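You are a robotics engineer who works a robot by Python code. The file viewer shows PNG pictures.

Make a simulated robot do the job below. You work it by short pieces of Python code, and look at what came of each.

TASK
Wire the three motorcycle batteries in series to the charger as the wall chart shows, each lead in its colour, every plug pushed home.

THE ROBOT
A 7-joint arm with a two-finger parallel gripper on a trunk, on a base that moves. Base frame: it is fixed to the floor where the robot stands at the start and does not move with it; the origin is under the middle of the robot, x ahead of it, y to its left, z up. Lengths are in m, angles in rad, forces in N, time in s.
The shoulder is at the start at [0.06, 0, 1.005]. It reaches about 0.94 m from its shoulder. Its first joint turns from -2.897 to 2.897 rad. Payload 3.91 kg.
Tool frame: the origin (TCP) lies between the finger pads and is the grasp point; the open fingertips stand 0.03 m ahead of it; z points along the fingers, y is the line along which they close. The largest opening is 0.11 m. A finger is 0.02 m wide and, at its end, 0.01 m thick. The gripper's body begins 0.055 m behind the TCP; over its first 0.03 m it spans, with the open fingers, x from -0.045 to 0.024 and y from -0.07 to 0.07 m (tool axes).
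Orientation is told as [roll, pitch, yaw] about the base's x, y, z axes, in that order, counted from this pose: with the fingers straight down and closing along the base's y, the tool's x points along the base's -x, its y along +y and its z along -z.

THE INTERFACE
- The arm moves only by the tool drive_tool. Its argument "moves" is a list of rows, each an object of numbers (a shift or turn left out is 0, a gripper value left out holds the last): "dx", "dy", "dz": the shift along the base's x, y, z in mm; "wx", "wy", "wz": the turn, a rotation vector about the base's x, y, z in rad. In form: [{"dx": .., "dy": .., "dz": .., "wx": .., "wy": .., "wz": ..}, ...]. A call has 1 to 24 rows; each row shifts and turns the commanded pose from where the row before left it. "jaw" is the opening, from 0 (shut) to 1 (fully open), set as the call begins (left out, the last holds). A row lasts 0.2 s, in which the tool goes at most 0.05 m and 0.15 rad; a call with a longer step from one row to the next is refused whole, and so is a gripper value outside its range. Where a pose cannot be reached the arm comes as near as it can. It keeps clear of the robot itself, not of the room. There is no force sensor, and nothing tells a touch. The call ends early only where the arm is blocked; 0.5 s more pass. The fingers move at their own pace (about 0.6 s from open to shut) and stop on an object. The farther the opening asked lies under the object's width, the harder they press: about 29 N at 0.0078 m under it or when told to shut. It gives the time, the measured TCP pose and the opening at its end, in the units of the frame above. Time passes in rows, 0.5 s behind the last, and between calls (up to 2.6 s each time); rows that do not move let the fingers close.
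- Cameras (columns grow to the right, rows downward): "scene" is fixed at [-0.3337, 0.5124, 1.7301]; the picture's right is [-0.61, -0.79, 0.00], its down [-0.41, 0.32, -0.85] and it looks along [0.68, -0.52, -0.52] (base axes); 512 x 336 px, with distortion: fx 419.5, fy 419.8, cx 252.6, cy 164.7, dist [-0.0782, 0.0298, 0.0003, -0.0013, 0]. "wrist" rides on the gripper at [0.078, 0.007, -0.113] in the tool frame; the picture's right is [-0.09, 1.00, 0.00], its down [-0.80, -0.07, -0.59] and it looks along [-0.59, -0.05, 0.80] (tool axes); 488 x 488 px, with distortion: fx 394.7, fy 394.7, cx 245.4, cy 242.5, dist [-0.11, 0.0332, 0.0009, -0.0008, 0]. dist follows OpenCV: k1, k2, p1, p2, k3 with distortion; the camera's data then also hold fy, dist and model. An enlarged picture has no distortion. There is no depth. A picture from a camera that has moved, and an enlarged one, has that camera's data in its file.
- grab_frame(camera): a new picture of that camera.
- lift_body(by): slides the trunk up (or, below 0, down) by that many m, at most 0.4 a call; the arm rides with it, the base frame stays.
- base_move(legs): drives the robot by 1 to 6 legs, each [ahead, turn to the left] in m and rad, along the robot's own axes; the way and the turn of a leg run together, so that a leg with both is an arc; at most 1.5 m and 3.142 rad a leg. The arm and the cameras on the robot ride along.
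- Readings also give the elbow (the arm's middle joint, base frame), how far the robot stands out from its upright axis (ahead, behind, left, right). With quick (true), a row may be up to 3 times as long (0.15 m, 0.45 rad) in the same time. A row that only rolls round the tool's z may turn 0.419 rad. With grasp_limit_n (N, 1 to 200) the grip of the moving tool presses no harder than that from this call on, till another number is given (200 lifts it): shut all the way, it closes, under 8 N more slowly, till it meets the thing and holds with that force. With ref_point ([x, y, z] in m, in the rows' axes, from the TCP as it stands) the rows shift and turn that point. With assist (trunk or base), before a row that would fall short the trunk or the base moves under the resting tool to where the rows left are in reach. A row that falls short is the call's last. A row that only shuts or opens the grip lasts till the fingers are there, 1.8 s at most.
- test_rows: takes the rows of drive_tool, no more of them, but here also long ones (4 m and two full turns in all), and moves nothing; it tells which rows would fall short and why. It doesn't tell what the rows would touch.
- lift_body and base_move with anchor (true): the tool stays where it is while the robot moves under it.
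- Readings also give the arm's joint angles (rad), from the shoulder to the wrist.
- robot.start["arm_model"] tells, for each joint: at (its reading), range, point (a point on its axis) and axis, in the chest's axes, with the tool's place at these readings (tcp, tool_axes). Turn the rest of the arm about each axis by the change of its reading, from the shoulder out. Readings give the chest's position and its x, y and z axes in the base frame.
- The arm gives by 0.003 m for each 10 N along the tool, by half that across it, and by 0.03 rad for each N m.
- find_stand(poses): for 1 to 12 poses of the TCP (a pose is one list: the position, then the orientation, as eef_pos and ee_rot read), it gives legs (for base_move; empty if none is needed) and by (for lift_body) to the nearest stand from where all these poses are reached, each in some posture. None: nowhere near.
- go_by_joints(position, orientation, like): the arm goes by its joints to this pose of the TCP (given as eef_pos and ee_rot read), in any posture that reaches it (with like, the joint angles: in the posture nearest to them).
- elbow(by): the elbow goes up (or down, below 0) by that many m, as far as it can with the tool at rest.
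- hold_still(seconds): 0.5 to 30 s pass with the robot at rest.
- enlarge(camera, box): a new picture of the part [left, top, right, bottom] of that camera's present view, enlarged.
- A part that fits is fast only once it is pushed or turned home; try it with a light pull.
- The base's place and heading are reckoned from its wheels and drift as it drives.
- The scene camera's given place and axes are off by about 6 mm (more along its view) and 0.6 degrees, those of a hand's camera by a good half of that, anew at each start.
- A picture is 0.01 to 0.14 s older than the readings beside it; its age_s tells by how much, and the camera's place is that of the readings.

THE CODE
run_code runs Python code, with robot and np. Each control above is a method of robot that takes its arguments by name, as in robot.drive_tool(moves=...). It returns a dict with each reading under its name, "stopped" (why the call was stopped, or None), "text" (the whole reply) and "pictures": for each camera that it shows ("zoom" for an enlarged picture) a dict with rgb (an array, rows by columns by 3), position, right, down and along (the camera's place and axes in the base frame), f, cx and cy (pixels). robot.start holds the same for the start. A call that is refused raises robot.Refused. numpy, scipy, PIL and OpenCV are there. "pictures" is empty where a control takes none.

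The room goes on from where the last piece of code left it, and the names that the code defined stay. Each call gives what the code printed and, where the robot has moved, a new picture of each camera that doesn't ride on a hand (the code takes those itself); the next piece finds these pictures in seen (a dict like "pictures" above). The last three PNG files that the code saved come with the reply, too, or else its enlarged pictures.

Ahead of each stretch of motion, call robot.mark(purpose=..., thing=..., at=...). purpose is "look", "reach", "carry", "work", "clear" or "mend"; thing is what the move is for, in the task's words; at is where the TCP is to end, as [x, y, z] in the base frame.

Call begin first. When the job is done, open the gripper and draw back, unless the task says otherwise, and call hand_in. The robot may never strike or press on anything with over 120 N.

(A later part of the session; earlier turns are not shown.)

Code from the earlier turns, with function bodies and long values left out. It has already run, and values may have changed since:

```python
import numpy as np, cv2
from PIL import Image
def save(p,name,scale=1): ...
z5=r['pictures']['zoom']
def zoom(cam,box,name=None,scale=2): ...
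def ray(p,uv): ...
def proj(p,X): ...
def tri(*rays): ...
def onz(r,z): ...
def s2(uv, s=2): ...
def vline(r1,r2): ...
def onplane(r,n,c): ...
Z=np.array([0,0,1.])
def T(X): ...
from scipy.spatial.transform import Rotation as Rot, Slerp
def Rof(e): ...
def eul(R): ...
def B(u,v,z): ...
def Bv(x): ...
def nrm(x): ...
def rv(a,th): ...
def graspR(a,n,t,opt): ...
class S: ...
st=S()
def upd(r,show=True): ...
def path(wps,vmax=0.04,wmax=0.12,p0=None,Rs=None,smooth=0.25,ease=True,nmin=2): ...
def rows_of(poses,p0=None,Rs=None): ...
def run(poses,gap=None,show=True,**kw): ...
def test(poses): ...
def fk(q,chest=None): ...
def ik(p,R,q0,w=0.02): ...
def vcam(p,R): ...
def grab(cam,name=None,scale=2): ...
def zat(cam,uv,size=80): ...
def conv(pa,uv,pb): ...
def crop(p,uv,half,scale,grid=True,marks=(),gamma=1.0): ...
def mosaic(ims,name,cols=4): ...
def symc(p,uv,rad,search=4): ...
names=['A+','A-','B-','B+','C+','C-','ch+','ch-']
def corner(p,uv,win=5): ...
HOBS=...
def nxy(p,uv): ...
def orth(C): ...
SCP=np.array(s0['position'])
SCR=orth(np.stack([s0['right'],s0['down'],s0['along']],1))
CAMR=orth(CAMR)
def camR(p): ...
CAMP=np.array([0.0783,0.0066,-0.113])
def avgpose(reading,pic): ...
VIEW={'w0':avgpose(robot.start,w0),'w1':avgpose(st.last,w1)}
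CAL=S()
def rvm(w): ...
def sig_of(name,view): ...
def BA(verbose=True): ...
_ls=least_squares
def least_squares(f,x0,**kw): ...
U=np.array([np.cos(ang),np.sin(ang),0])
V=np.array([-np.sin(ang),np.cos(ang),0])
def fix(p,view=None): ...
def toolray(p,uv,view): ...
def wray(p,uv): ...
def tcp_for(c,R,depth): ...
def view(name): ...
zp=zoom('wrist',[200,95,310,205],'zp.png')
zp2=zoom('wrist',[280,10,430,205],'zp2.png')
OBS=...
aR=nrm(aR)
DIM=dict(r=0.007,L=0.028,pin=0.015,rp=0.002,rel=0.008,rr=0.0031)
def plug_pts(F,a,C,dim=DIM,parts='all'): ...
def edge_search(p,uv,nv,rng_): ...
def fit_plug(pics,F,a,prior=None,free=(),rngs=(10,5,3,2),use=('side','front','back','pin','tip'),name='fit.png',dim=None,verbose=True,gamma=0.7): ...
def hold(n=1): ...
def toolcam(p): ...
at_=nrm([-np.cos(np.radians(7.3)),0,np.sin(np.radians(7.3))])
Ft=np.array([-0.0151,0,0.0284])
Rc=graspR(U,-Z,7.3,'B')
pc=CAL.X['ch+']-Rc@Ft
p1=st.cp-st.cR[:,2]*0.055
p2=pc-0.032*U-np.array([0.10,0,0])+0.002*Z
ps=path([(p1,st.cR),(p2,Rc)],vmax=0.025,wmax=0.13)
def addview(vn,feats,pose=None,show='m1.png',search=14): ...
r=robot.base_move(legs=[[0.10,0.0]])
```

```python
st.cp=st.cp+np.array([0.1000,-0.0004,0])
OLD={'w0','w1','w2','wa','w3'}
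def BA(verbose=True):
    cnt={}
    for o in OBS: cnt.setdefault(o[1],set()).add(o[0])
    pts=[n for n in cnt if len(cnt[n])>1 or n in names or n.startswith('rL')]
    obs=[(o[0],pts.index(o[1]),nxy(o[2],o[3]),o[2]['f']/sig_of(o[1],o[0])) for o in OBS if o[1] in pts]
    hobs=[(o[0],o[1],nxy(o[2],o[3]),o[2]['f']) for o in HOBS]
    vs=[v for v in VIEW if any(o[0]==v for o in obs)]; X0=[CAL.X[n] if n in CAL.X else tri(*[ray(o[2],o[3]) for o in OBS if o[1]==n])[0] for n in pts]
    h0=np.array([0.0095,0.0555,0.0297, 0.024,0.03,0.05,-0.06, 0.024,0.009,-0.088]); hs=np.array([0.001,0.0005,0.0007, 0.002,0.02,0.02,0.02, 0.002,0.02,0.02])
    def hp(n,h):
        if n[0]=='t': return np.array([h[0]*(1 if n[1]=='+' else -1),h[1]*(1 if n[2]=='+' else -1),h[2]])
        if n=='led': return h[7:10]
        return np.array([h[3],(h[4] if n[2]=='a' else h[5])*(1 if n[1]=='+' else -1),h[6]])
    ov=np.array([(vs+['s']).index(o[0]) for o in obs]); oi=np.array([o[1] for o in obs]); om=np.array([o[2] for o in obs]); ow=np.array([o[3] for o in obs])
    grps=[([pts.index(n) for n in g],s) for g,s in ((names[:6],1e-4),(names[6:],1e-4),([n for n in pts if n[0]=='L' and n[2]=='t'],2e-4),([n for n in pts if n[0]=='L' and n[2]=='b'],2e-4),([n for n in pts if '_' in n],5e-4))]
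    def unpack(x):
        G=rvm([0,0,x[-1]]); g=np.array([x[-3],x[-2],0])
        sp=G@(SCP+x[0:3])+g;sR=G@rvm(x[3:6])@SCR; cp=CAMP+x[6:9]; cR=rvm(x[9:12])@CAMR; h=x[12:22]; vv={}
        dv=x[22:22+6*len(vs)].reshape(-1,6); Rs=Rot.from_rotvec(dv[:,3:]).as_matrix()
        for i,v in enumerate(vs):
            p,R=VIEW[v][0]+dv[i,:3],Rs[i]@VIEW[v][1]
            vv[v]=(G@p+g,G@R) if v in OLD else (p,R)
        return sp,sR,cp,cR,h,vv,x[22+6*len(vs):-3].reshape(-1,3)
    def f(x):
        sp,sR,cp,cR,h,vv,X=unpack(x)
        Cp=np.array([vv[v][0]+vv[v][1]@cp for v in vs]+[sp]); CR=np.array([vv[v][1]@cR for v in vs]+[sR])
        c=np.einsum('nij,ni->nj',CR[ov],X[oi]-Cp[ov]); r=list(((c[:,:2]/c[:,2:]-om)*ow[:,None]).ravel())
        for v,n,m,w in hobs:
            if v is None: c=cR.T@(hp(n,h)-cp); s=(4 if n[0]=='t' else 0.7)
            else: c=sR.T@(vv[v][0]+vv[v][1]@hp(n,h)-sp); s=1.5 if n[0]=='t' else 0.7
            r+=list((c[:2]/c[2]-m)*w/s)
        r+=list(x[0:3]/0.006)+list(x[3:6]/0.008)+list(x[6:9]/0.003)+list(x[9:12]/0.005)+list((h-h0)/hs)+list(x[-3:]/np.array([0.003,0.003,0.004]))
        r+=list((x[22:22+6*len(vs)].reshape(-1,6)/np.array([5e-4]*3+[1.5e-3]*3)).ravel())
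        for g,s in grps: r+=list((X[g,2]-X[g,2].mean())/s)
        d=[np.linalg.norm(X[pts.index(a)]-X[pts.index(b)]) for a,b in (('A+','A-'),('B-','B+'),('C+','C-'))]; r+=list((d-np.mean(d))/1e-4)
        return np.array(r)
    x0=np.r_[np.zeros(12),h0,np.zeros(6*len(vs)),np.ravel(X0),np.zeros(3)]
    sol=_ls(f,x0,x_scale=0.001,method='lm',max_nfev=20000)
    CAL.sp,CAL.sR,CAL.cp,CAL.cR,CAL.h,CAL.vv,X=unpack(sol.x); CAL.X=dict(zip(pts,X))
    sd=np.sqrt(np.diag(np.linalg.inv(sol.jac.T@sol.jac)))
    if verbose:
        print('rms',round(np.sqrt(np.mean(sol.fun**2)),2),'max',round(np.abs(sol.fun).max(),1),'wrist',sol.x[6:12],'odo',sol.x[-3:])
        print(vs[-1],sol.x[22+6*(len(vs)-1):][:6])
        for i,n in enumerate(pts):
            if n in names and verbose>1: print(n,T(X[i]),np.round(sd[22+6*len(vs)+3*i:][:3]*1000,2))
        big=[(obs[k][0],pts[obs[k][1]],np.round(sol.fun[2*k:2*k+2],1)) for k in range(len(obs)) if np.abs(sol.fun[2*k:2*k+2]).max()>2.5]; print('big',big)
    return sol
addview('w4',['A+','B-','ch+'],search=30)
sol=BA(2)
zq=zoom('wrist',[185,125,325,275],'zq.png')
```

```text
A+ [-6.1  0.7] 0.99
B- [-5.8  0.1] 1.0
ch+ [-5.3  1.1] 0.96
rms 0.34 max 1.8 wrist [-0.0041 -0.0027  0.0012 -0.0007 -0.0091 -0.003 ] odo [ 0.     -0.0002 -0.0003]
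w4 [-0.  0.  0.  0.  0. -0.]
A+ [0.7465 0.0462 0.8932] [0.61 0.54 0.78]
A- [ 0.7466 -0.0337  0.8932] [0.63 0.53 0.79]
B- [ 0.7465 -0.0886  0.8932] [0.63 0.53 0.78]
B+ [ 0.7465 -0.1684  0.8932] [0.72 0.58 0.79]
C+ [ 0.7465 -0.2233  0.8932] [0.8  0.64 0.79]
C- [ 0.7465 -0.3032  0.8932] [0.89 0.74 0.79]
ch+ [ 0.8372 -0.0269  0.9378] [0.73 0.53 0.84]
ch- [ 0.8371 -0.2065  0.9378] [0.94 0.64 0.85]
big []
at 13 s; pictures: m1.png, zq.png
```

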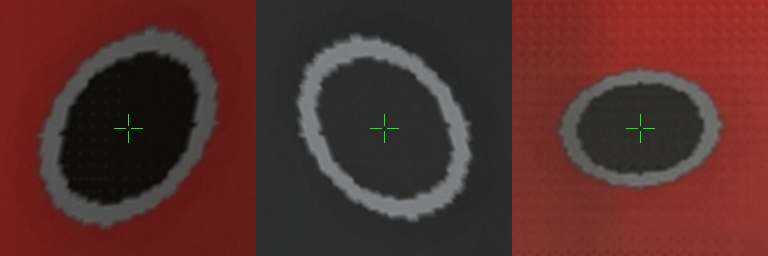

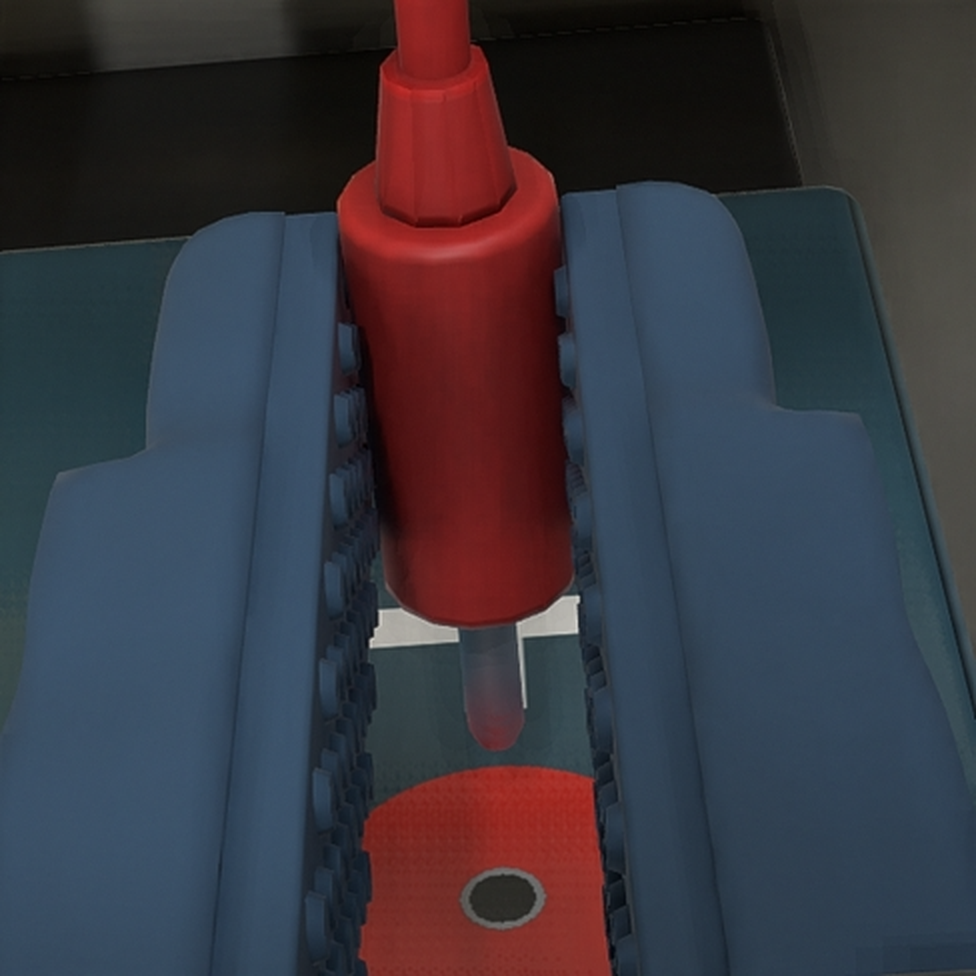

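```python
_pp=plug_pts
DIM.update(r1=0.0041,r2=0.0031,rel=0.008)
def plug_pts(F,a,C,dim=DIM,parts='all'):
    P_,Tn,K=_pp(F,a,C,dim); P_=list(P_);Tn=list(Tn);K=list(K)
    a=nrm(a); w=C-F; wa_=w@a; e1=w-wa_*a; D=np.linalg.norm(e1); e1/=D; e2=np.cross(a,e1)
    k=(dim['r1']-dim['r2'])/dim['rel']
    t0=np.arccos(np.clip((dim['r1']+k*(wa_+dim['L']))/D,-1,1))
    for sg in (1,-1):
        e=np.cos(t0)*e1+sg*np.sin(t0)*e2
        for s in np.linspace(0.0035,dim['rel']-0.0008,6):
            P_.append(F-(dim['L']+s)*a+(dim['r1']-k*s)*e); Tn.append(nrm(a+k*e)); K.append('rel')
    return np.array(P_),np.array(Tn),np.array(K)
ALL=('side','front','back','pin','tip','rel'); NOSIDE=('front','back','pin','tip','rel')
F,a,dim=fit_plug([fix(zp,'w2')],CAL.X['rL_front'],aR,prior=lambda F,a:[(F[2]-0.8066)/1e-4,a[2]/0.002],free=('r','L','pin','r1','r2'),name='f1.png',use=ALL)
F,a,dim2=fit_plug([fix(zp2,'w2')],CAL.X['b1L_front'],V,prior=lambda F,a:[(F[2]-0.8066)/1e-4,a[2]/0.002],free=('r','L','pin','r1','r2'),name=None,use=ALL)
DIM.update({k:float(dim[k]) for k in ('r','L','pin','r1','r2')})
zq2=zoom('wrist',[195,130,305,245])
Ft,at_,_=fit_plug([toolcam(zq2)],Ft,at_,name='f3.png',use=NOSIDE,rngs=(5,3,2)); print(Ft,at_,np.degrees(np.arcsin(at_[2])))
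tp,tR=CAL.vv['w4']; tip=tp+tR@(Ft+at_*DIM['pin']); print('tip-socket mm',T(tip-CAL.X['ch+'])*1000,'axis',T(tR@at_),'pose-cmd',T(tp-st.cp)*1000)
```

```text
{'back': (8, 0.25), 'front': (15, 0.25), 'pin': (12, 0.0), 'rel': (12, 0.0), 'side': (28, 0.01), 'tip': (3, 0.0)}
sd mm [0.02 0.08 0.1 ] ang [0.001 0.002] {'r': np.float64(0.0065), 'L': np.float64(0.0278), 'pin': np.float64(0.01549), 'r1': np.float64(0.00425), 'r2': np.float64(0.00304)}
{'back': (8, 0.26), 'front': (15, 0.26), 'pin': (12, 0.25), 'rel': (12, 0.04), 'side': (28, 0.03), 'tip': (3, 0.0)}
sd mm [0.03 0.07 0.1 ] ang [0.001 0.002] {'r': np.float64(0.00642), 'L': np.float64(0.02787), 'pin': np.float64(0.01539), 'r1': np.float64(0.00419), 'r2': np.float64(0.00296)}
{'back': (8, 0.23), 'front': (15, 0.76), 'pin': (12, 0.28), 'rel': (12, 0.26), 'tip': (3, 0.03)}
sd mm [0.14 0.02 0.21] ang [0.002 0.004] {}
[-0.0156  0.0001  0.0289] [-0.9942  0.0045  0.1076] 6.177938474115119
tip-socket mm [-17.2343   0.6413   0.8749] axis [0.9998 0.0048 0.0196] pose-cmd [-1.0136  0.3157 -1.0723]
at 13 s; pictures: f1.png, f3.png
```

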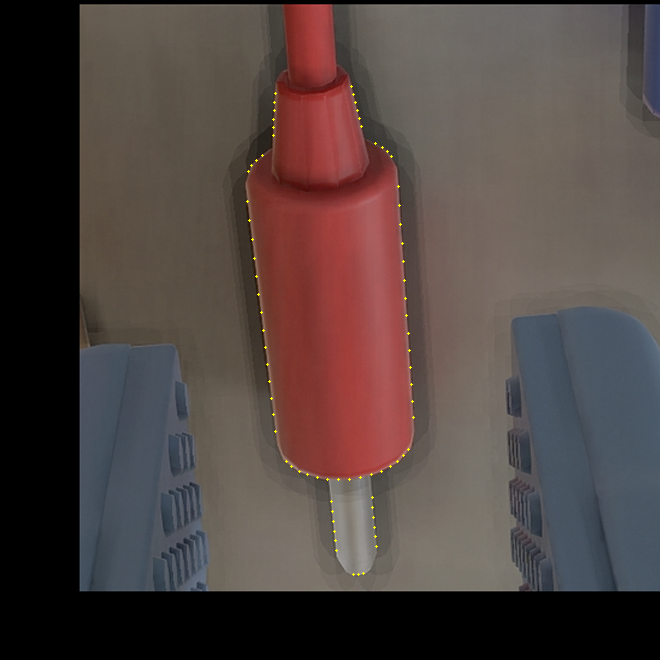

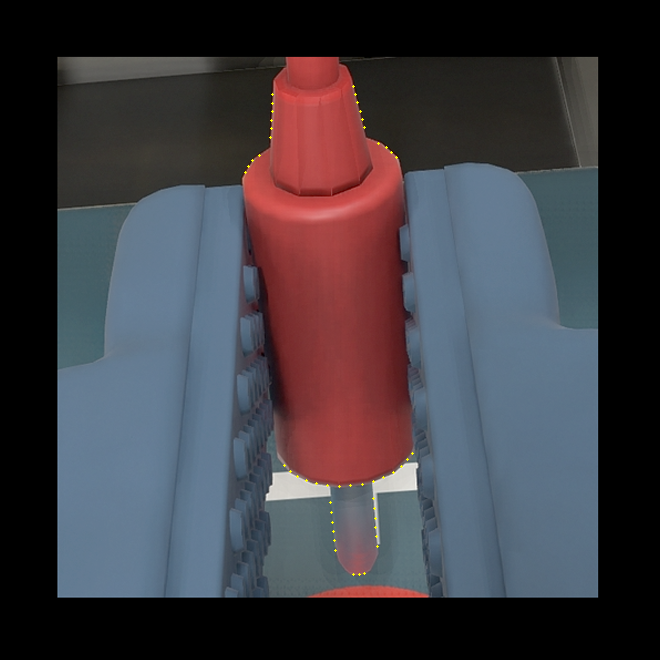

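```python
def align_R(R,a_tool,target):
    a=R@a_tool; w=np.cross(a,target); s=np.linalg.norm(w)
    return R if s<1e-9 else rv(w,np.arctan2(s,a@target))@R
def corr(pose,sock,axis,standoff):
    """commanded pose that puts the tip standoff before the socket, given the true pose now"""
    tp,tR=pose; tipt=Ft+at_*DIM['pin']; Rn=align_R(tR,at_,axis); pn=sock-axis*standoff-Rn@tipt
    return st.cp+(pn-tp),(Rn@tR.T)@st.cR
def sock_in_view(n,pose=None,name='zq.png'):
    """socket seen in the wrist picture; the hand's pose is shifted across the sight line to agree"""
    p=grab('wrist'); pose=pose or avgpose(st.last,p); Wv=fix(p,pose); g=proj(Wv,CAL.X[n])[0]
    z=zat('wrist',g-np.array([0,15])); g2=conv(p,g,z); dist=np.linalg.norm(CAL.X[n]-Wv['position'])
    uv,sc=symc(z,g2,0.0032*z['f']/dist,20); o,d=ray(fix(z,pose),uv); sh=(CAL.X[n]-o)-((CAL.X[n]-o)@d)*d
    print('sym',round(sc,2),'shift mm',T(sh)*1000); pose=(pose[0]+sh,pose[1])
    return pose,z,uv
robot.mark(purpose='carry',thing='red lead, plug into the charger + socket',at=[float(x) for x in corr(CAL.vv['w4'],CAL.X['ch+'],U,0.003)[0]])
r=run(path([corr(CAL.vv['w4'],CAL.X['ch+'],U,0.003)],vmax=0.008))
pose,z,uv=sock_in_view('ch+')
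tip=pose[0]+pose[1]@(Ft+at_*DIM['pin']); print('tip-socket mm',T(tip-CAL.X['ch+'])*1000,'axis',T(pose[1]@at_),'pose-cmd',T(pose[0]-st.cp)*1000)
Zf=fix(z,pose); Image.fromarray(crop(z,uv,110,4,True,proj(Zf,np.array([tip+pose[1]@at_*s for s in np.arange(0,0.0061,0.001)])),0.8)).save('zq.png')
```

```text
t 13.9 stopped None tcp(T) [ 0.801  -0.0263  0.9657] err mm(T) [-0.14  0.99 -0.2 ] rot err [ 0.002  -0.0072  0.0056] gap 0.0117 
 q [-0.499  0.799 -0.613  1.227  0.485  1.138 -0.286] elbow(T) [0.4424 0.0506 1.2486] chest [0.0996, -0.0002, 1.0048] base [0.1013, -0.0001, 0.001]
sym 0.36 shift mm [-0.087  -0.0723 -0.0807]
tip-socket mm [-2.7286  0.2528  0.3849] axis [1.     0.0044 0.0067] pose-cmd [-0.9231  0.4069 -0.9179]
at 14 s; pictures: scene, zq.png
```

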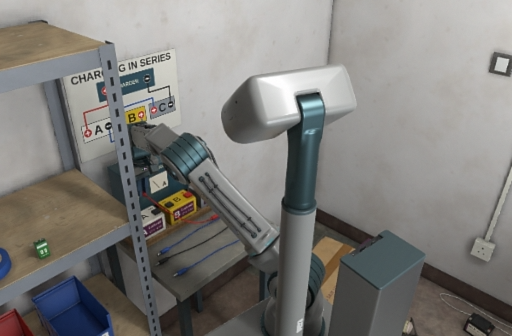

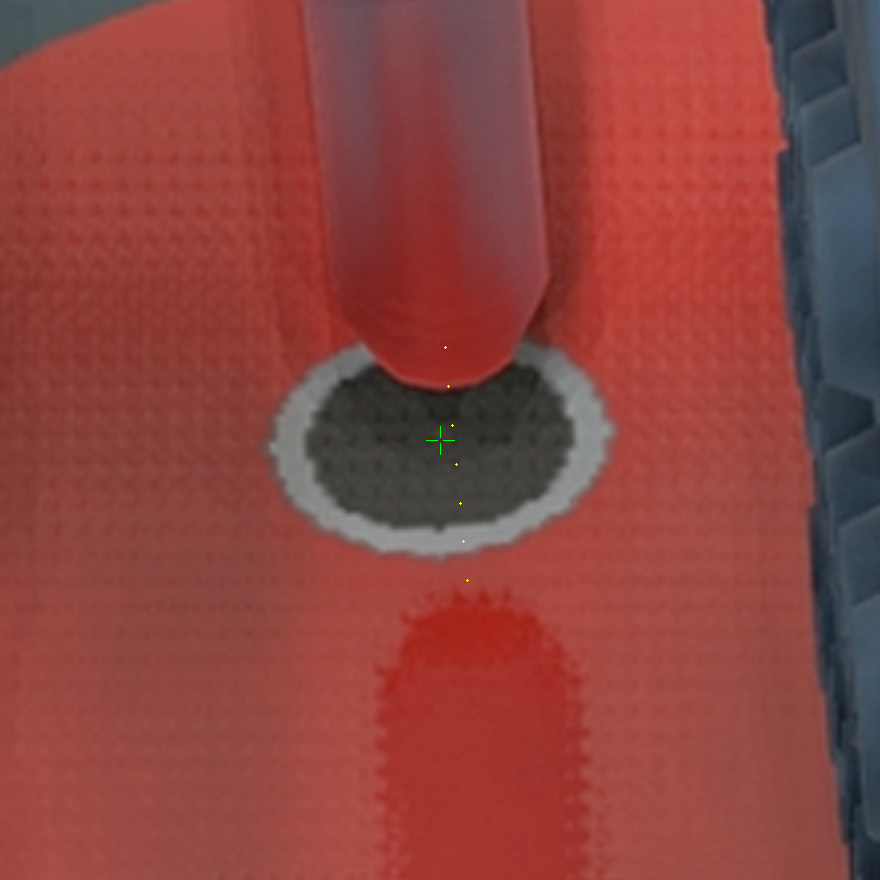

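```python
def line(p,R,n): 
    sl=Slerp([0,1],Rot.from_matrix([st.cR,R])); return [(st.cp+(p-st.cp)*k/n,sl(k/n).as_matrix()) for k in range(1,n+1)]
p0,Rr=corr(pose,CAL.X['ch+'],U,0.001); Rr=st.cR
p0=st.cp+(CAL.X['ch+']-0.001*U-tip)
pin_=p0+U*(0.001+DIM['pin']+0.0015)
robot.mark(purpose='work',thing='red lead, push the plug home in the charger + socket',at=[float(x) for x in pin_])
r=run([(p0,Rr)]+[(p0+(pin_-p0)*k/6,Rr) for k in range(1,7)])
def state(n,axis,name='zq.png',box=[185,125,325,275],refit=True):
    global Ft,at_
    p=grab('wrist'); pose=avgpose(st.last,p); z=zoom('wrist',box,name)
    F,a=Ft,at_
    if refit: F,a,_=fit_plug([toolcam(z)],Ft,at_,name=None,use=('front','back','rel'),rngs=(8,4,2),verbose=False,prior=lambda F,a:np.r_[(a-at_)/0.01,np.cross(F-Ft,at_)/0.0005])
    print('slip mm',np.round((F-Ft)*1000,2),'| face - socket mm',np.round(T(pose[0]+pose[1]@F-CAL.X[n])*1000,2),'pose-cmd',np.round(T(pose[0]-st.cp)*1000,2),'rot',np.round(T(Rot.from_matrix(pose[1]@st.cR.T).as_rotvec()),4))
    return p,z
wA,zA=state('ch+',U)
```

```text
t 15.6 stopped None tcp(T) [ 0.8158 -0.0276  0.9653] err mm(T) [-5.08 -0.11 -0.22] rot err [0.0011 0.0108 0.0005] gap 0.0117 
 q [-0.461  0.862 -0.6    1.105  0.489  1.21  -0.258] elbow(T) [0.4569 0.0424 1.2283] chest [0.0989, -0.0001, 1.0044] base [0.1012, -0.0001, 0.001]
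slip mm [ 0.14  0.   -0.39] | face - socket mm [-3.46 -0.4  -0.25] pose-cmd [-5.19  0.14 -1.1 ] rot [ 0.0025  0.0122 -0.0002]
at 16 s; pictures: scene, zq.png
```

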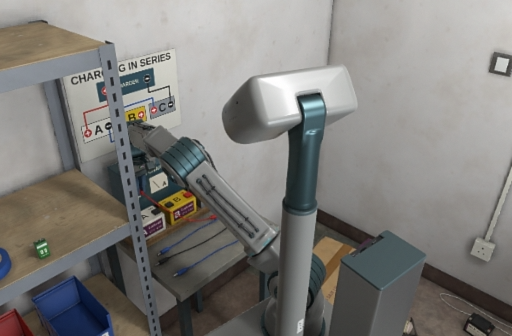

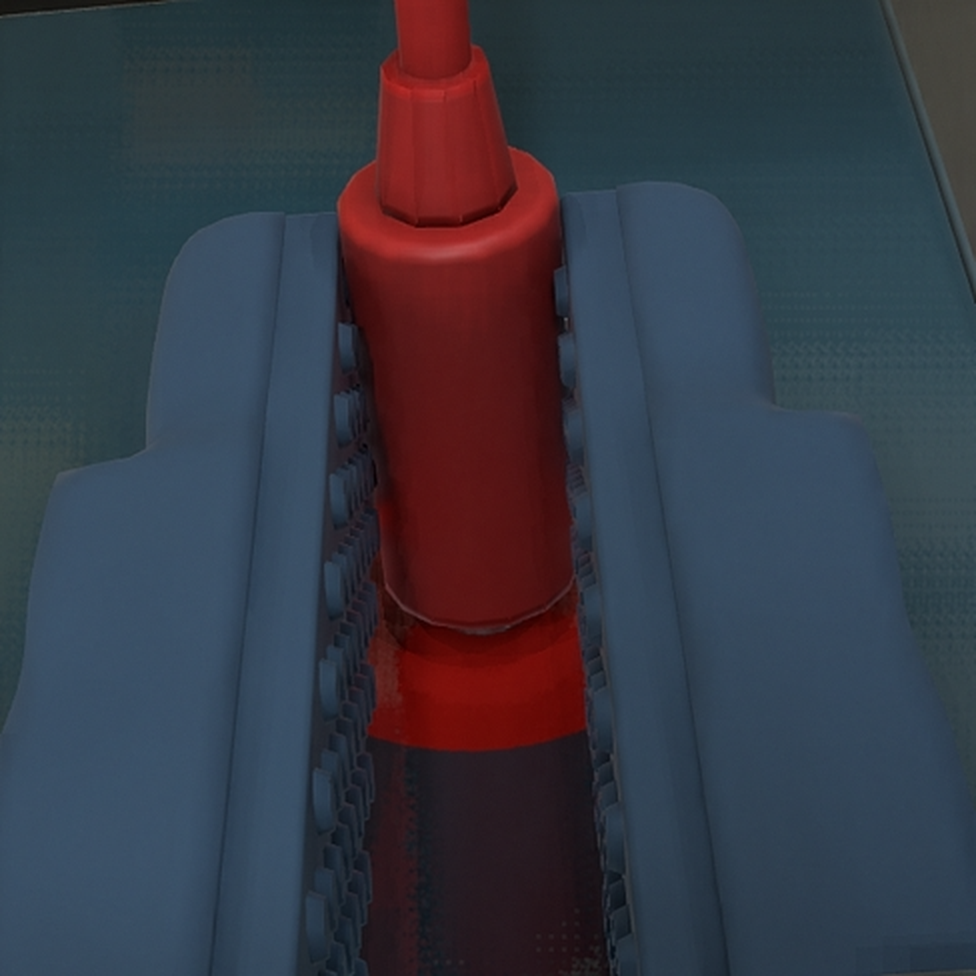

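```python
Rn=rv(V,-0.006)@st.cR
pn=st.cp+st.cR@Ft-Rn@Ft+0.004*U
r=run(line(pn,Rn,3))
wB,zB=state('ch+',U)
```

```text
t 16.4 stopped None tcp(T) [ 0.8207 -0.0264  0.9644] err mm(T) [-4.05  1.11 -1.  ] rot err [0.0031 0.0168 0.0007] gap 0.0117 
 q [-0.454  0.873 -0.597  1.082  0.49   1.218 -0.255] elbow(T) [0.4643 0.0436 1.2273] chest [0.0989, -0.0, 1.0044] base [0.1013, -0.0001, 0.001]
slip mm [-0.   -0.08  0.05] | face - socket mm [ 0.95  0.53 -1.55] pose-cmd [-4.82  1.12 -1.87] rot [0.0029 0.0175 0.001 ]
at 16 s; pictures: scene, zq.png
```

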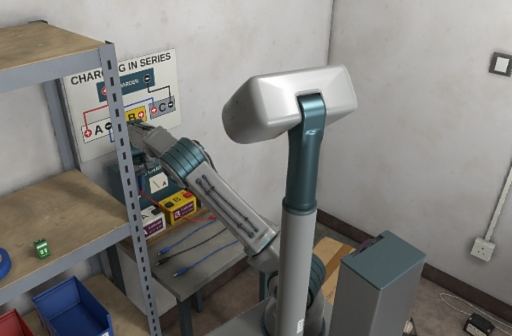

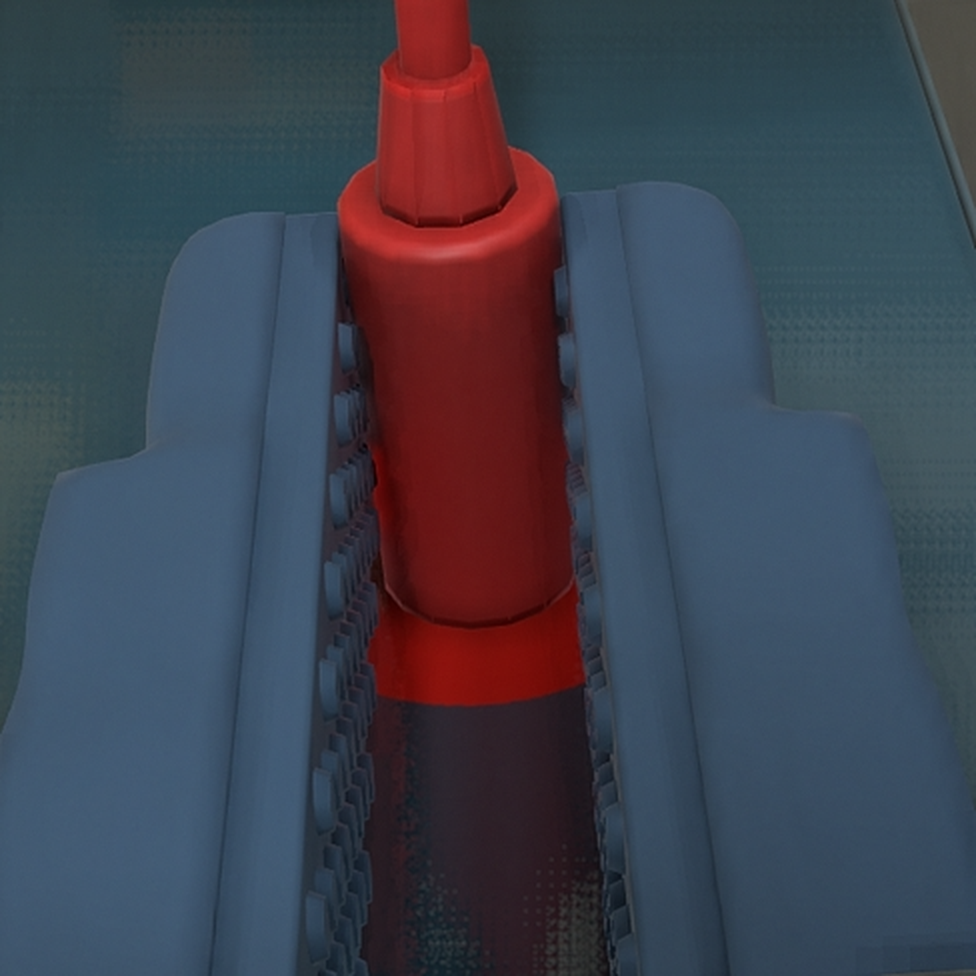

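```python
o=[o for o in OBS if o[0]=='w1' and o[1]=='ch+'][0]; zc=fix(o[2],'w1'); uc=CAL.X['ch+']@U
th=np.linspace(0,2*np.pi,24,endpoint=False); 
pts=np.array([CAL.X['ch+']+0.0145*(np.cos(t)*V+np.sin(t)*Z) for t in th]); uv=proj(zc,pts); nv=uv-o[3]; nv/=np.linalg.norm(nv,axis=1)[:,None]
e,g=edge_search(zc,uv,nv,10); RD=np.median([np.linalg.norm(onplane(ray(zc,q),U,uc)-CAL.X['ch+']) for q in e]); print('disc r',RD)
def gap_disc(z,Rad=None,guess=0.0,rg=30):
    zt=toolcam(z); up=nrm(np.array([0,0,-1.])-(-at_[2])*at_); Rad=Rad or RD; out=[]
    for t in (-0.2,-0.1,0,0.1,0.2):
        base=Ft+Rad*(np.cos(t)*up+np.sin(t)*np.array([0,1.,0])); a,b=proj(zt,np.array([base+guess*at_,base+(guess+0.001)*at_])); k=np.linalg.norm(b-a); n=(b-a)/k
        e,g=edge_search(zt,[a],[n],rg); out.append(guess*1000+((e[0]-a)@n)/k)
    return np.round(out,2)
print(gap_disc(zA),gap_disc(zB))
r=run(line(st.cp+0.0025*U,st.cR,2))
wC,zC=state('ch+',U); print(gap_disc(zC))
```

```text
disc r 0.014281029311066451
[3.08 3.08 3.07 3.07 3.03] [-0.71 -0.75 -0.71 -0.71 -0.75]
t 17.1 stopped None tcp(T) [ 0.8209 -0.0264  0.9646] err mm(T) [-6.35  1.07 -0.8 ] rot err [0.0041 0.0238 0.0008] gap 0.0117 
 q [-0.45   0.88  -0.595  1.068  0.489  1.229 -0.251] elbow(T) [0.4629 0.0412 1.2214] chest [0.098, -0.0001, 1.0054] base [0.1012, -0.0001, 0.001]
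slip mm [-0.02 -0.07  0.13] | face - socket mm [ 1.29  0.43 -1.07] pose-cmd [-6.84  0.97 -1.2 ] rot [0.0041 0.0237 0.0012]
[-0.83 -0.83 -0.83 -0.87 -0.87]
at 17 s; pictures: scene, zq.png
```

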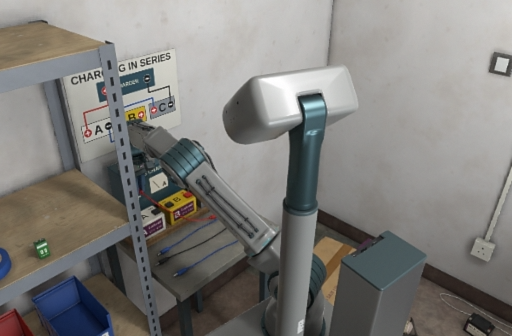

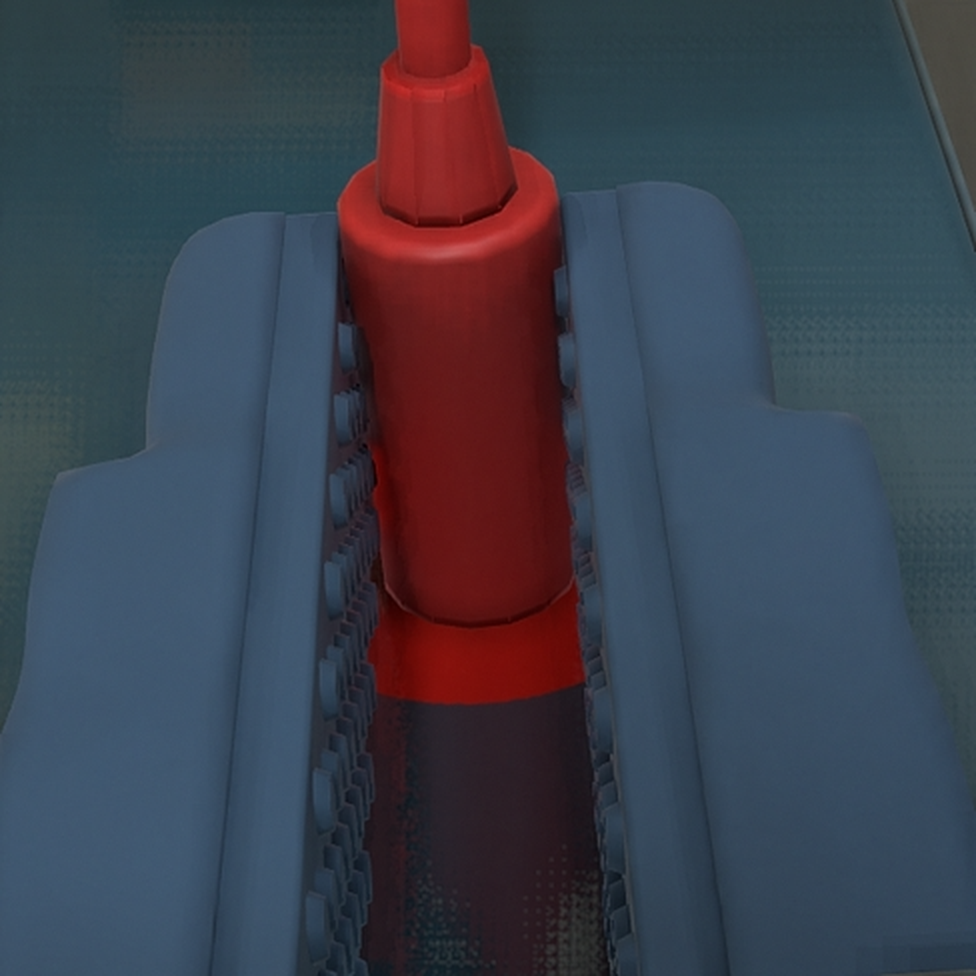

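```python
Rn=rv(V,0.006)@st.cR
pn=st.cp+st.cR@Ft-Rn@Ft-0.0074*U
robot.mark(purpose='work',thing='red lead, light pull on the plug in the charger + socket',at=[float(x) for x in pn])
r=run(line(pn,Rn,3))
wD,zD=state('ch+',U); print(gap_disc(zD))
```

```text
t 17.9 stopped None tcp(T) [ 0.8204 -0.0263  0.9641] err mm(T) [ 0.39  1.16 -1.42] rot err [ 0.003  -0.0002  0.0017] gap 0.0117 
 q [-0.461  0.859 -0.597  1.11   0.489  1.192 -0.26 ] elbow(T) [0.4581 0.0424 1.2335] chest [0.099, 0.0005, 1.0049] base [0.1016, -0.0001, 0.001]
slip mm [ 0.03  0.01 -0.07] | face - socket mm [ 1.16  0.55 -1.35] pose-cmd [-0.15  1.05 -2.12] rot [ 0.0025 -0.0005  0.0013]
[-0.5  -0.46 -0.5  -0.5  -0.54]
at 18 s; pictures: scene, zq.png
```

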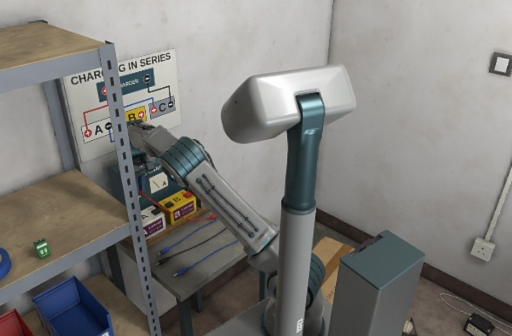

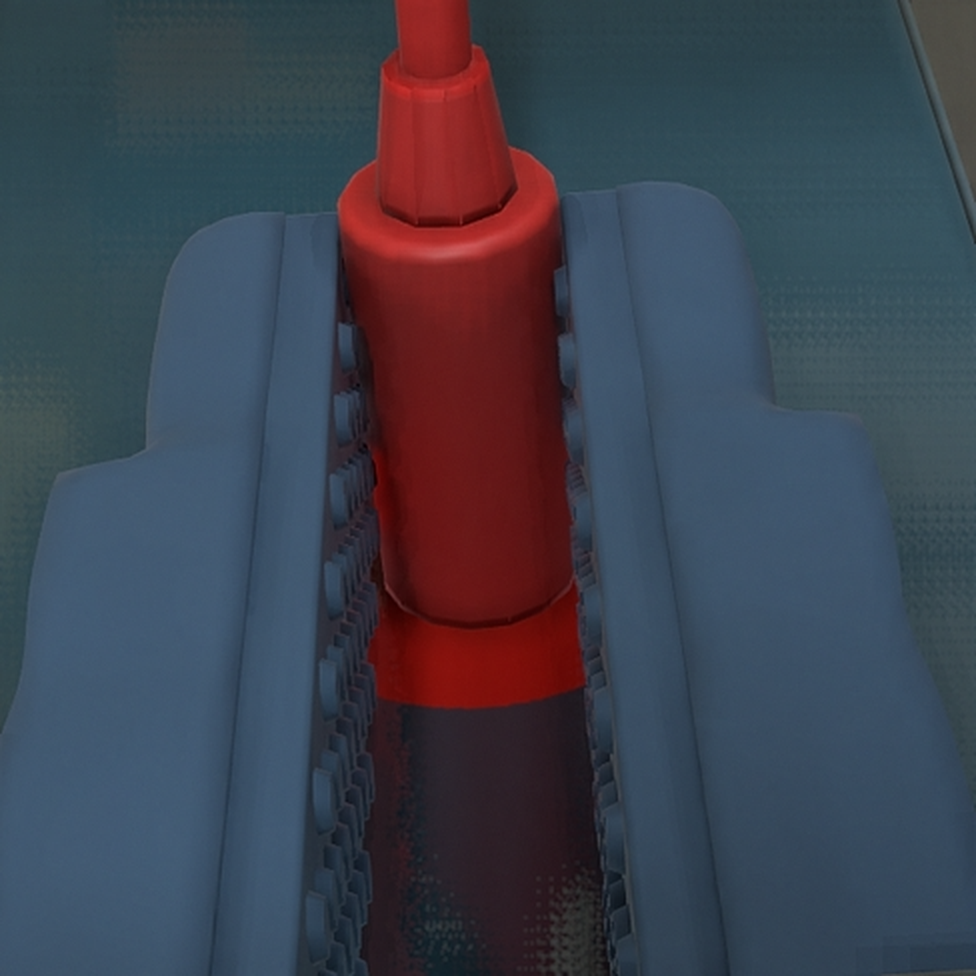

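```python
z9=zoom('scene',[170,190,254,245],'z9.png'); Z9=fix(z9,'s')
print([ (k,proj(Z9,onz(ray(fix(z5,'s'),s2(uv)),0.8066))[0]*2) for k,uv in {'b1R_front':(672,101),'b1R_tail':(621,130)}.items()])
```

```text
[('b1R_front', array([761.6042, 235.5499])), ('b1R_tail', array([673.0482, 285.9052]))]
at 18 s; pictures: z9.png
```

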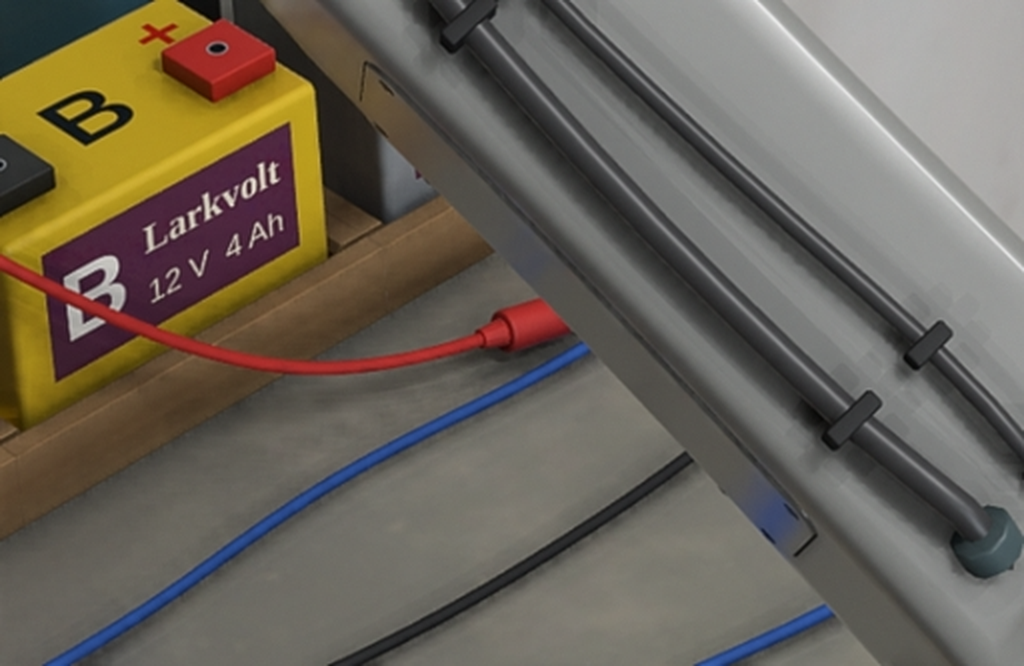

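```python
for uv in [(481,338),(504,331),(555,316)]: print('red',T(onz(ray(Z9,s2(uv)),0.8066)))
for uv in [(400,442),(500,396),(585,349)]: print('blue',T(onz(ray(Z9,s2(uv)),0.8022)))
Z5=fix(z5,'s')
for uv in [(400,255),(450,226),(500,201),(550,177),(600,146)]: print('blue0',T(onz(ray(Z5,s2(uv)),0.8022)))
```

```text
red [ 0.6751 -0.2019  0.8066]
red [ 0.6727 -0.2089  0.8066]
red [ 0.6671 -0.2242  0.8066]
blue [ 0.66   -0.157   0.8022]
blue [ 0.6549 -0.1911  0.8022]
blue [ 0.6532 -0.2233  0.8022]
blue0 [ 0.6619 -0.1174  0.8022]
blue0 [ 0.6611 -0.1491  0.8022]
blue0 [ 0.6579 -0.1795  0.8022]
blue0 [ 0.654  -0.2101  0.8022]
blue0 [ 0.6543 -0.2454  0.8022]
at 18 s; pictures: none, as the robot has not moved
```

```python
a1=nrm(-V*np.cos(np.radians(16))-U*np.sin(np.radians(16))); c1=B(0.6685,-0.221,0.8066)
Rg=graspR(a1,-Z,3,'B'); pg=tcp_for(c1,Rg,0.0025); pre=pg-Rg[:,2]*0.035
sl=Slerp([0,1],Rot.from_matrix([st.cR,Rg]))
up=st.cp-st.cR[:,2]*0.03-0.004*U
ps=hold(1)+path([(up,st.cR),(B(0.735,-0.14,0.985),sl(0.55).as_matrix()),(B(0.675,-0.21,0.92),sl(0.95).as_matrix()),(pre,Rg)],vmax=0.035,wmax=0.14); print(len(ps)); test(ps)
# later: insertion posture at A+
q=ik(pre,Rg,st.q)[0]; print('pick',np.round(q,2))
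for psi in (20,35,50):
    Ri=graspR(-Z,U*np.cos(np.radians(psi))+V*np.sin(np.radians(psi)),3,'B'); pi_=tcp_for(CAL.X['A+']+0.014*Z,Ri,0.0025); qq=q.copy(); s_=Slerp([0,1],Rot.from_matrix([Rg,Ri]))
    for k in np.linspace(0,1,12): qq,e=ik(pre+(pi_-pre)*k,s_(k).as_matrix(),qq)
    print(psi,np.round(qq,2),round(e,3),T(fk(qq)[2][3]))
robot.mark(purpose='clear',thing='red lead, plug in the charger + socket',at=[float(x) for x in up])
r=run(hold(1),gap=0.024)
robot.mark(purpose='reach',thing='red lead, free plug',at=[float(x) for x in pg])
r=run(ps[1:])
w5=view('w5'); z8=zoom('scene',[110,150,280,290],'z8.png')
```

```text
18
every row is in reach
pick [-0.47  0.92 -1.01  1.65  0.83  1.05  0.9 ]
20 [-0.49  0.79 -0.39  2.26  2.83  1.47  0.3 ] 0.0 [0.4398 0.0541 1.2487]
35 [-0.3   0.8  -0.34  2.16  2.44  1.51  0.32] 0.0 [0.4534 0.0027 1.2439]
50 [-0.18  0.84 -0.31  1.99  2.1   1.55  0.4 ] 0.0 [ 0.4651 -0.0325  1.2303]
t 18.4 stopped None tcp(T) [ 0.8187 -0.0279  0.9642] err mm(T) [-1.28 -0.39 -1.32] rot err [ 0.001  -0.0002  0.0015] gap 0.0238 
 q [-0.461  0.857 -0.597  1.11   0.489  1.194 -0.26 ] elbow(T) [0.4587 0.0433 1.2313] chest [0.0985, 0.0004, 1.0049] base [0.1013, -0.0001, 0.001]
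t 22.3 stopped None tcp(T) [ 0.6682 -0.2165  0.8674] err mm(T) [-1.23  1.38 -1.61] rot err [ 0.0008 -0.0023  0.0017] gap 0.0238 
 q [-0.459  0.902 -0.972  1.658  0.798  1.021  0.922] elbow(T) [0.4631 0.0336 1.2213] chest [0.0993, 0.0005, 1.0052] base [0.1013, -0.0001, 0.001]
at 22 s; pictures: scene, w5.png, z8.png
```

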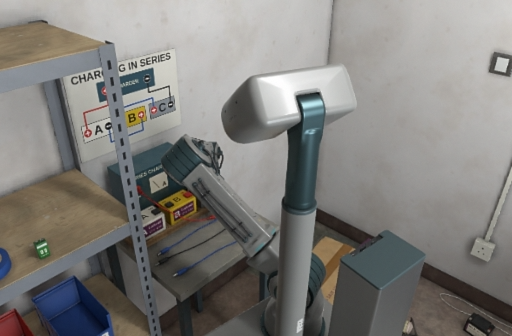

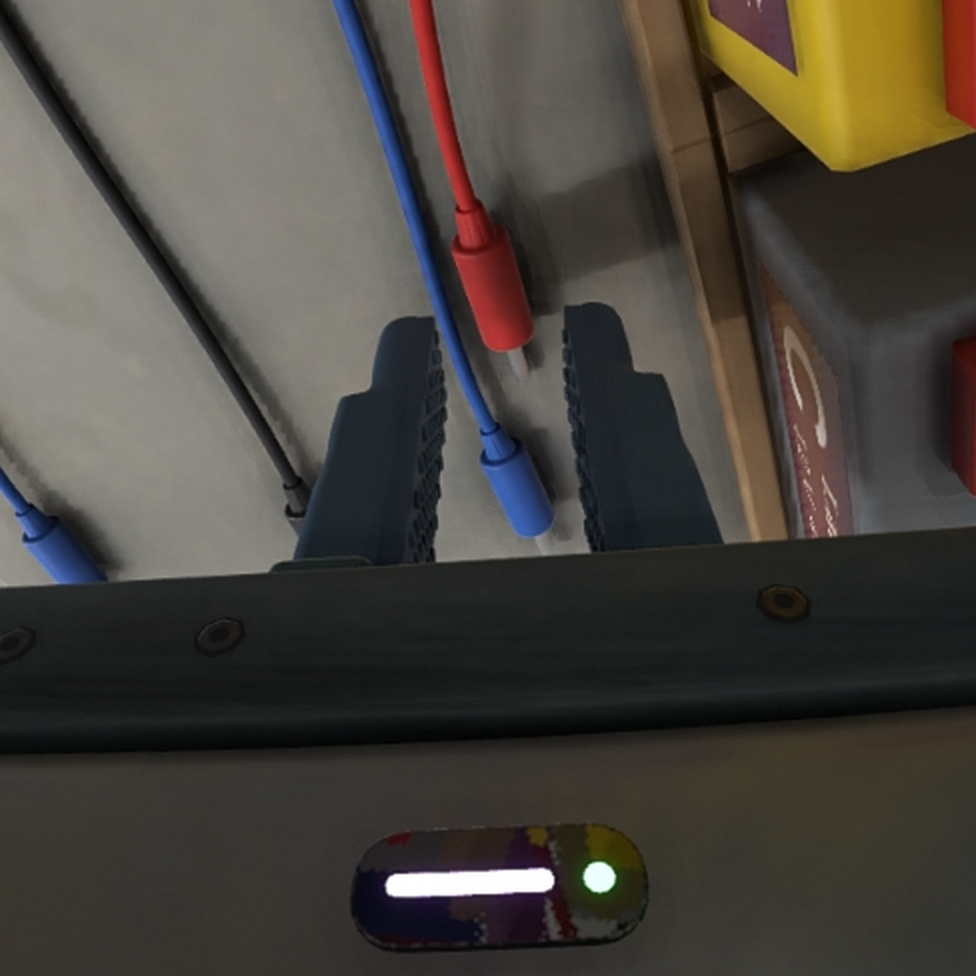

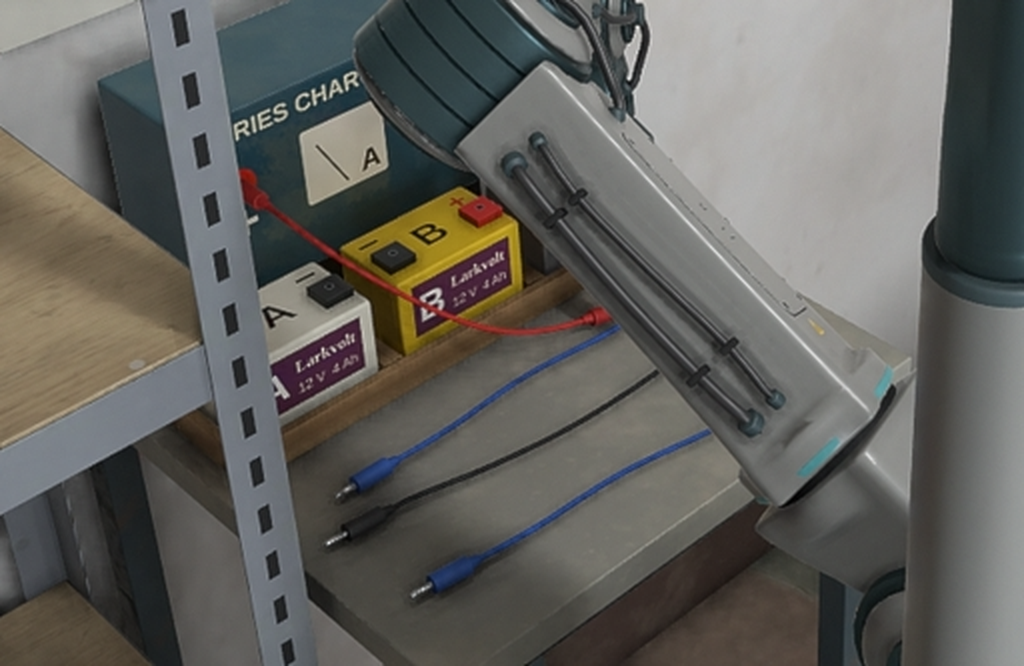

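```python
zp5=zoom('wrist',[190,85,300,205],'zp.png'); ZP=fix(zp5,VIEW['w5']); W5=fix(w5,VIEW['w5'])
def init_plug(Wv,tail,tip,zt=0.8066,ztip=None):
    A=onz(ray(Wv,s2(tail)),zt); Bq=onz(ray(Wv,s2(tip)),ztip or zt); a=nrm(Bq-A); print('init len',np.linalg.norm(Bq-A)); return (A+Bq)/2+a*0.0102,a
F,a=init_plug(W5,(469,208),(523,377))
F,a,_=fit_plug([ZP],F,a,use=ALL,rngs=(20,10,5,3,2),name='f1.png'); print(T(F),T(a))
for uv in [(395,170),(420,245),(440,305),(465,372),(488,425)]: print('blue',T(onz(ray(W5,s2(uv)),0.8022)))
Fb,ab=init_plug(W5,(492,432),(546,556)); print(T(Fb),T(ab))
```

```text
init len 0.04533514040797715
{'back': (8, 0.61), 'front': (15, 0.27), 'pin': (12, 0.06), 'rel': (12, 0.12), 'side': (28, 0.03), 'tip': (3, 0.02)}
sd mm [0.02 0.14 0.24] ang [0.001 0.004] {}
[ 0.6657 -0.2312  0.8053] [-0.0985 -0.9792 -0.1775]
blue [ 0.6559 -0.1856  0.8022]
blue [ 0.654  -0.2035  0.8022]
blue [ 0.6523 -0.2193  0.8022]
blue [ 0.6508 -0.239   0.8022]
blue [ 0.6504 -0.2567  0.8022]
init len 0.04913494044566361
[ 0.6508 -0.2911  0.8066] [-0.0237 -0.9997  0.    ]
at 22 s; pictures: zp.png, f1.png
```

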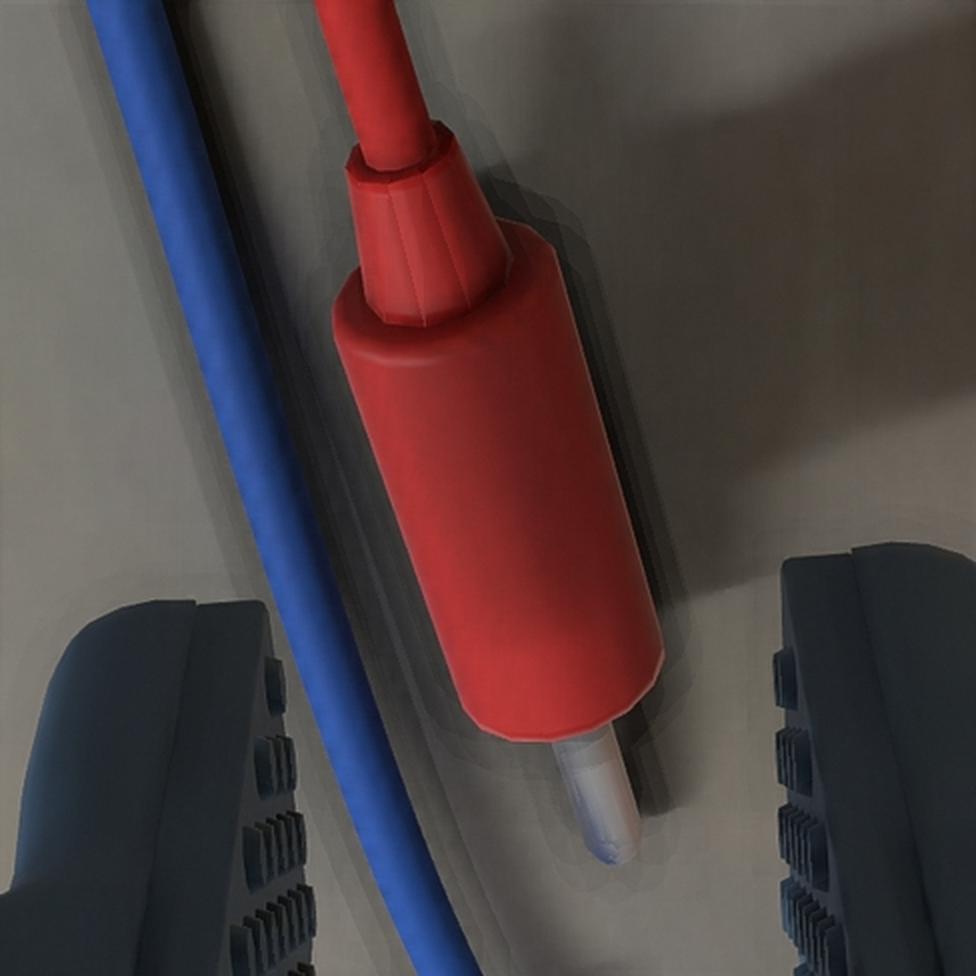

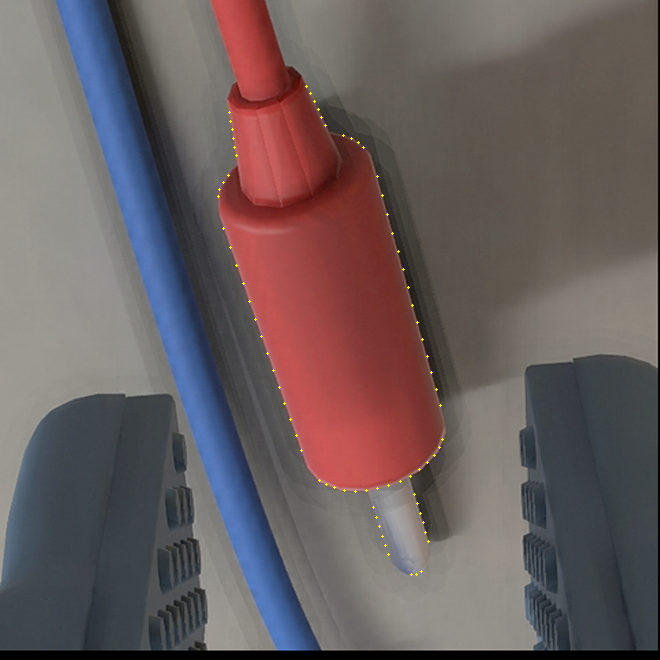

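```python
ah=nrm([a[0],a[1],0]); Rg=graspR(ah,-Z,0,'B'); c=F-a*0.0152; tipc=np.array([c[0],c[1],0.8040]); pg=tipc-Rg[:,2]*0.03
off=VIEW['w5'][0]-st.cp; print('offset',T(off),T(pg))
robot.mark(purpose='reach',thing='red lead, free plug',at=[float(x) for x in pg])
r=run(path([(pg-off,Rg)],vmax=0.014))
def pre_fit(F,a,name='f1.png',rngs=(14,8,4,2)):
    p=grab('wrist'); pose=avgpose(st.last,p); z=zoom('wrist',[190,120,310,250])
    f,b,_=fit_plug([toolcam(z)],pose[1].T@(F-pose[0]),pose[1].T@a,use=ALL,rngs=rngs,name=name)
    c=f-b*0.0139; print('in tool F',f,'a',b,'tilt',round(np.degrees(np.arcsin(b[2])),1),'centre',c,'pose-cmd',T(pose[0]-st.cp)*1000); return f,b
f,b=pre_fit(F,a)
```

```text
offset [-0.0008  0.0014 -0.0013] [ 0.6672 -0.2163  0.834 ]
t 23.5 stopped None tcp(T) [ 0.6667 -0.2161  0.8349] err mm(T) [-1.3   1.52 -0.37] rot err [-0.0032 -0.0017  0.0006] gap 0.0238 
 q [-0.387  0.909 -0.867  1.677  0.826  0.956  0.71 ] elbow(T) [0.4712 0.0143 1.2177] chest [0.0993, 0.0006, 1.0052] base [0.1013, -0.0001, 0.001]
{'back': (8, 0.29), 'front': (15, 0.77), 'pin': (12, 0.13), 'rel': (12, 0.14), 'side': (28, 0.23), 'tip': (3, 0.36)}
sd mm [0.13 0.02 0.19] ang [0.002 0.003] {}
in tool F [-0.0162  0.0003  0.0294] a [-0.9857 -0.0023  0.1685] tilt 9.7 centre [-0.0025  0.0004  0.027 ] pose-cmd [-0.9395  1.5729 -0.5401]
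at 24 s; pictures: scene, f1.png
```

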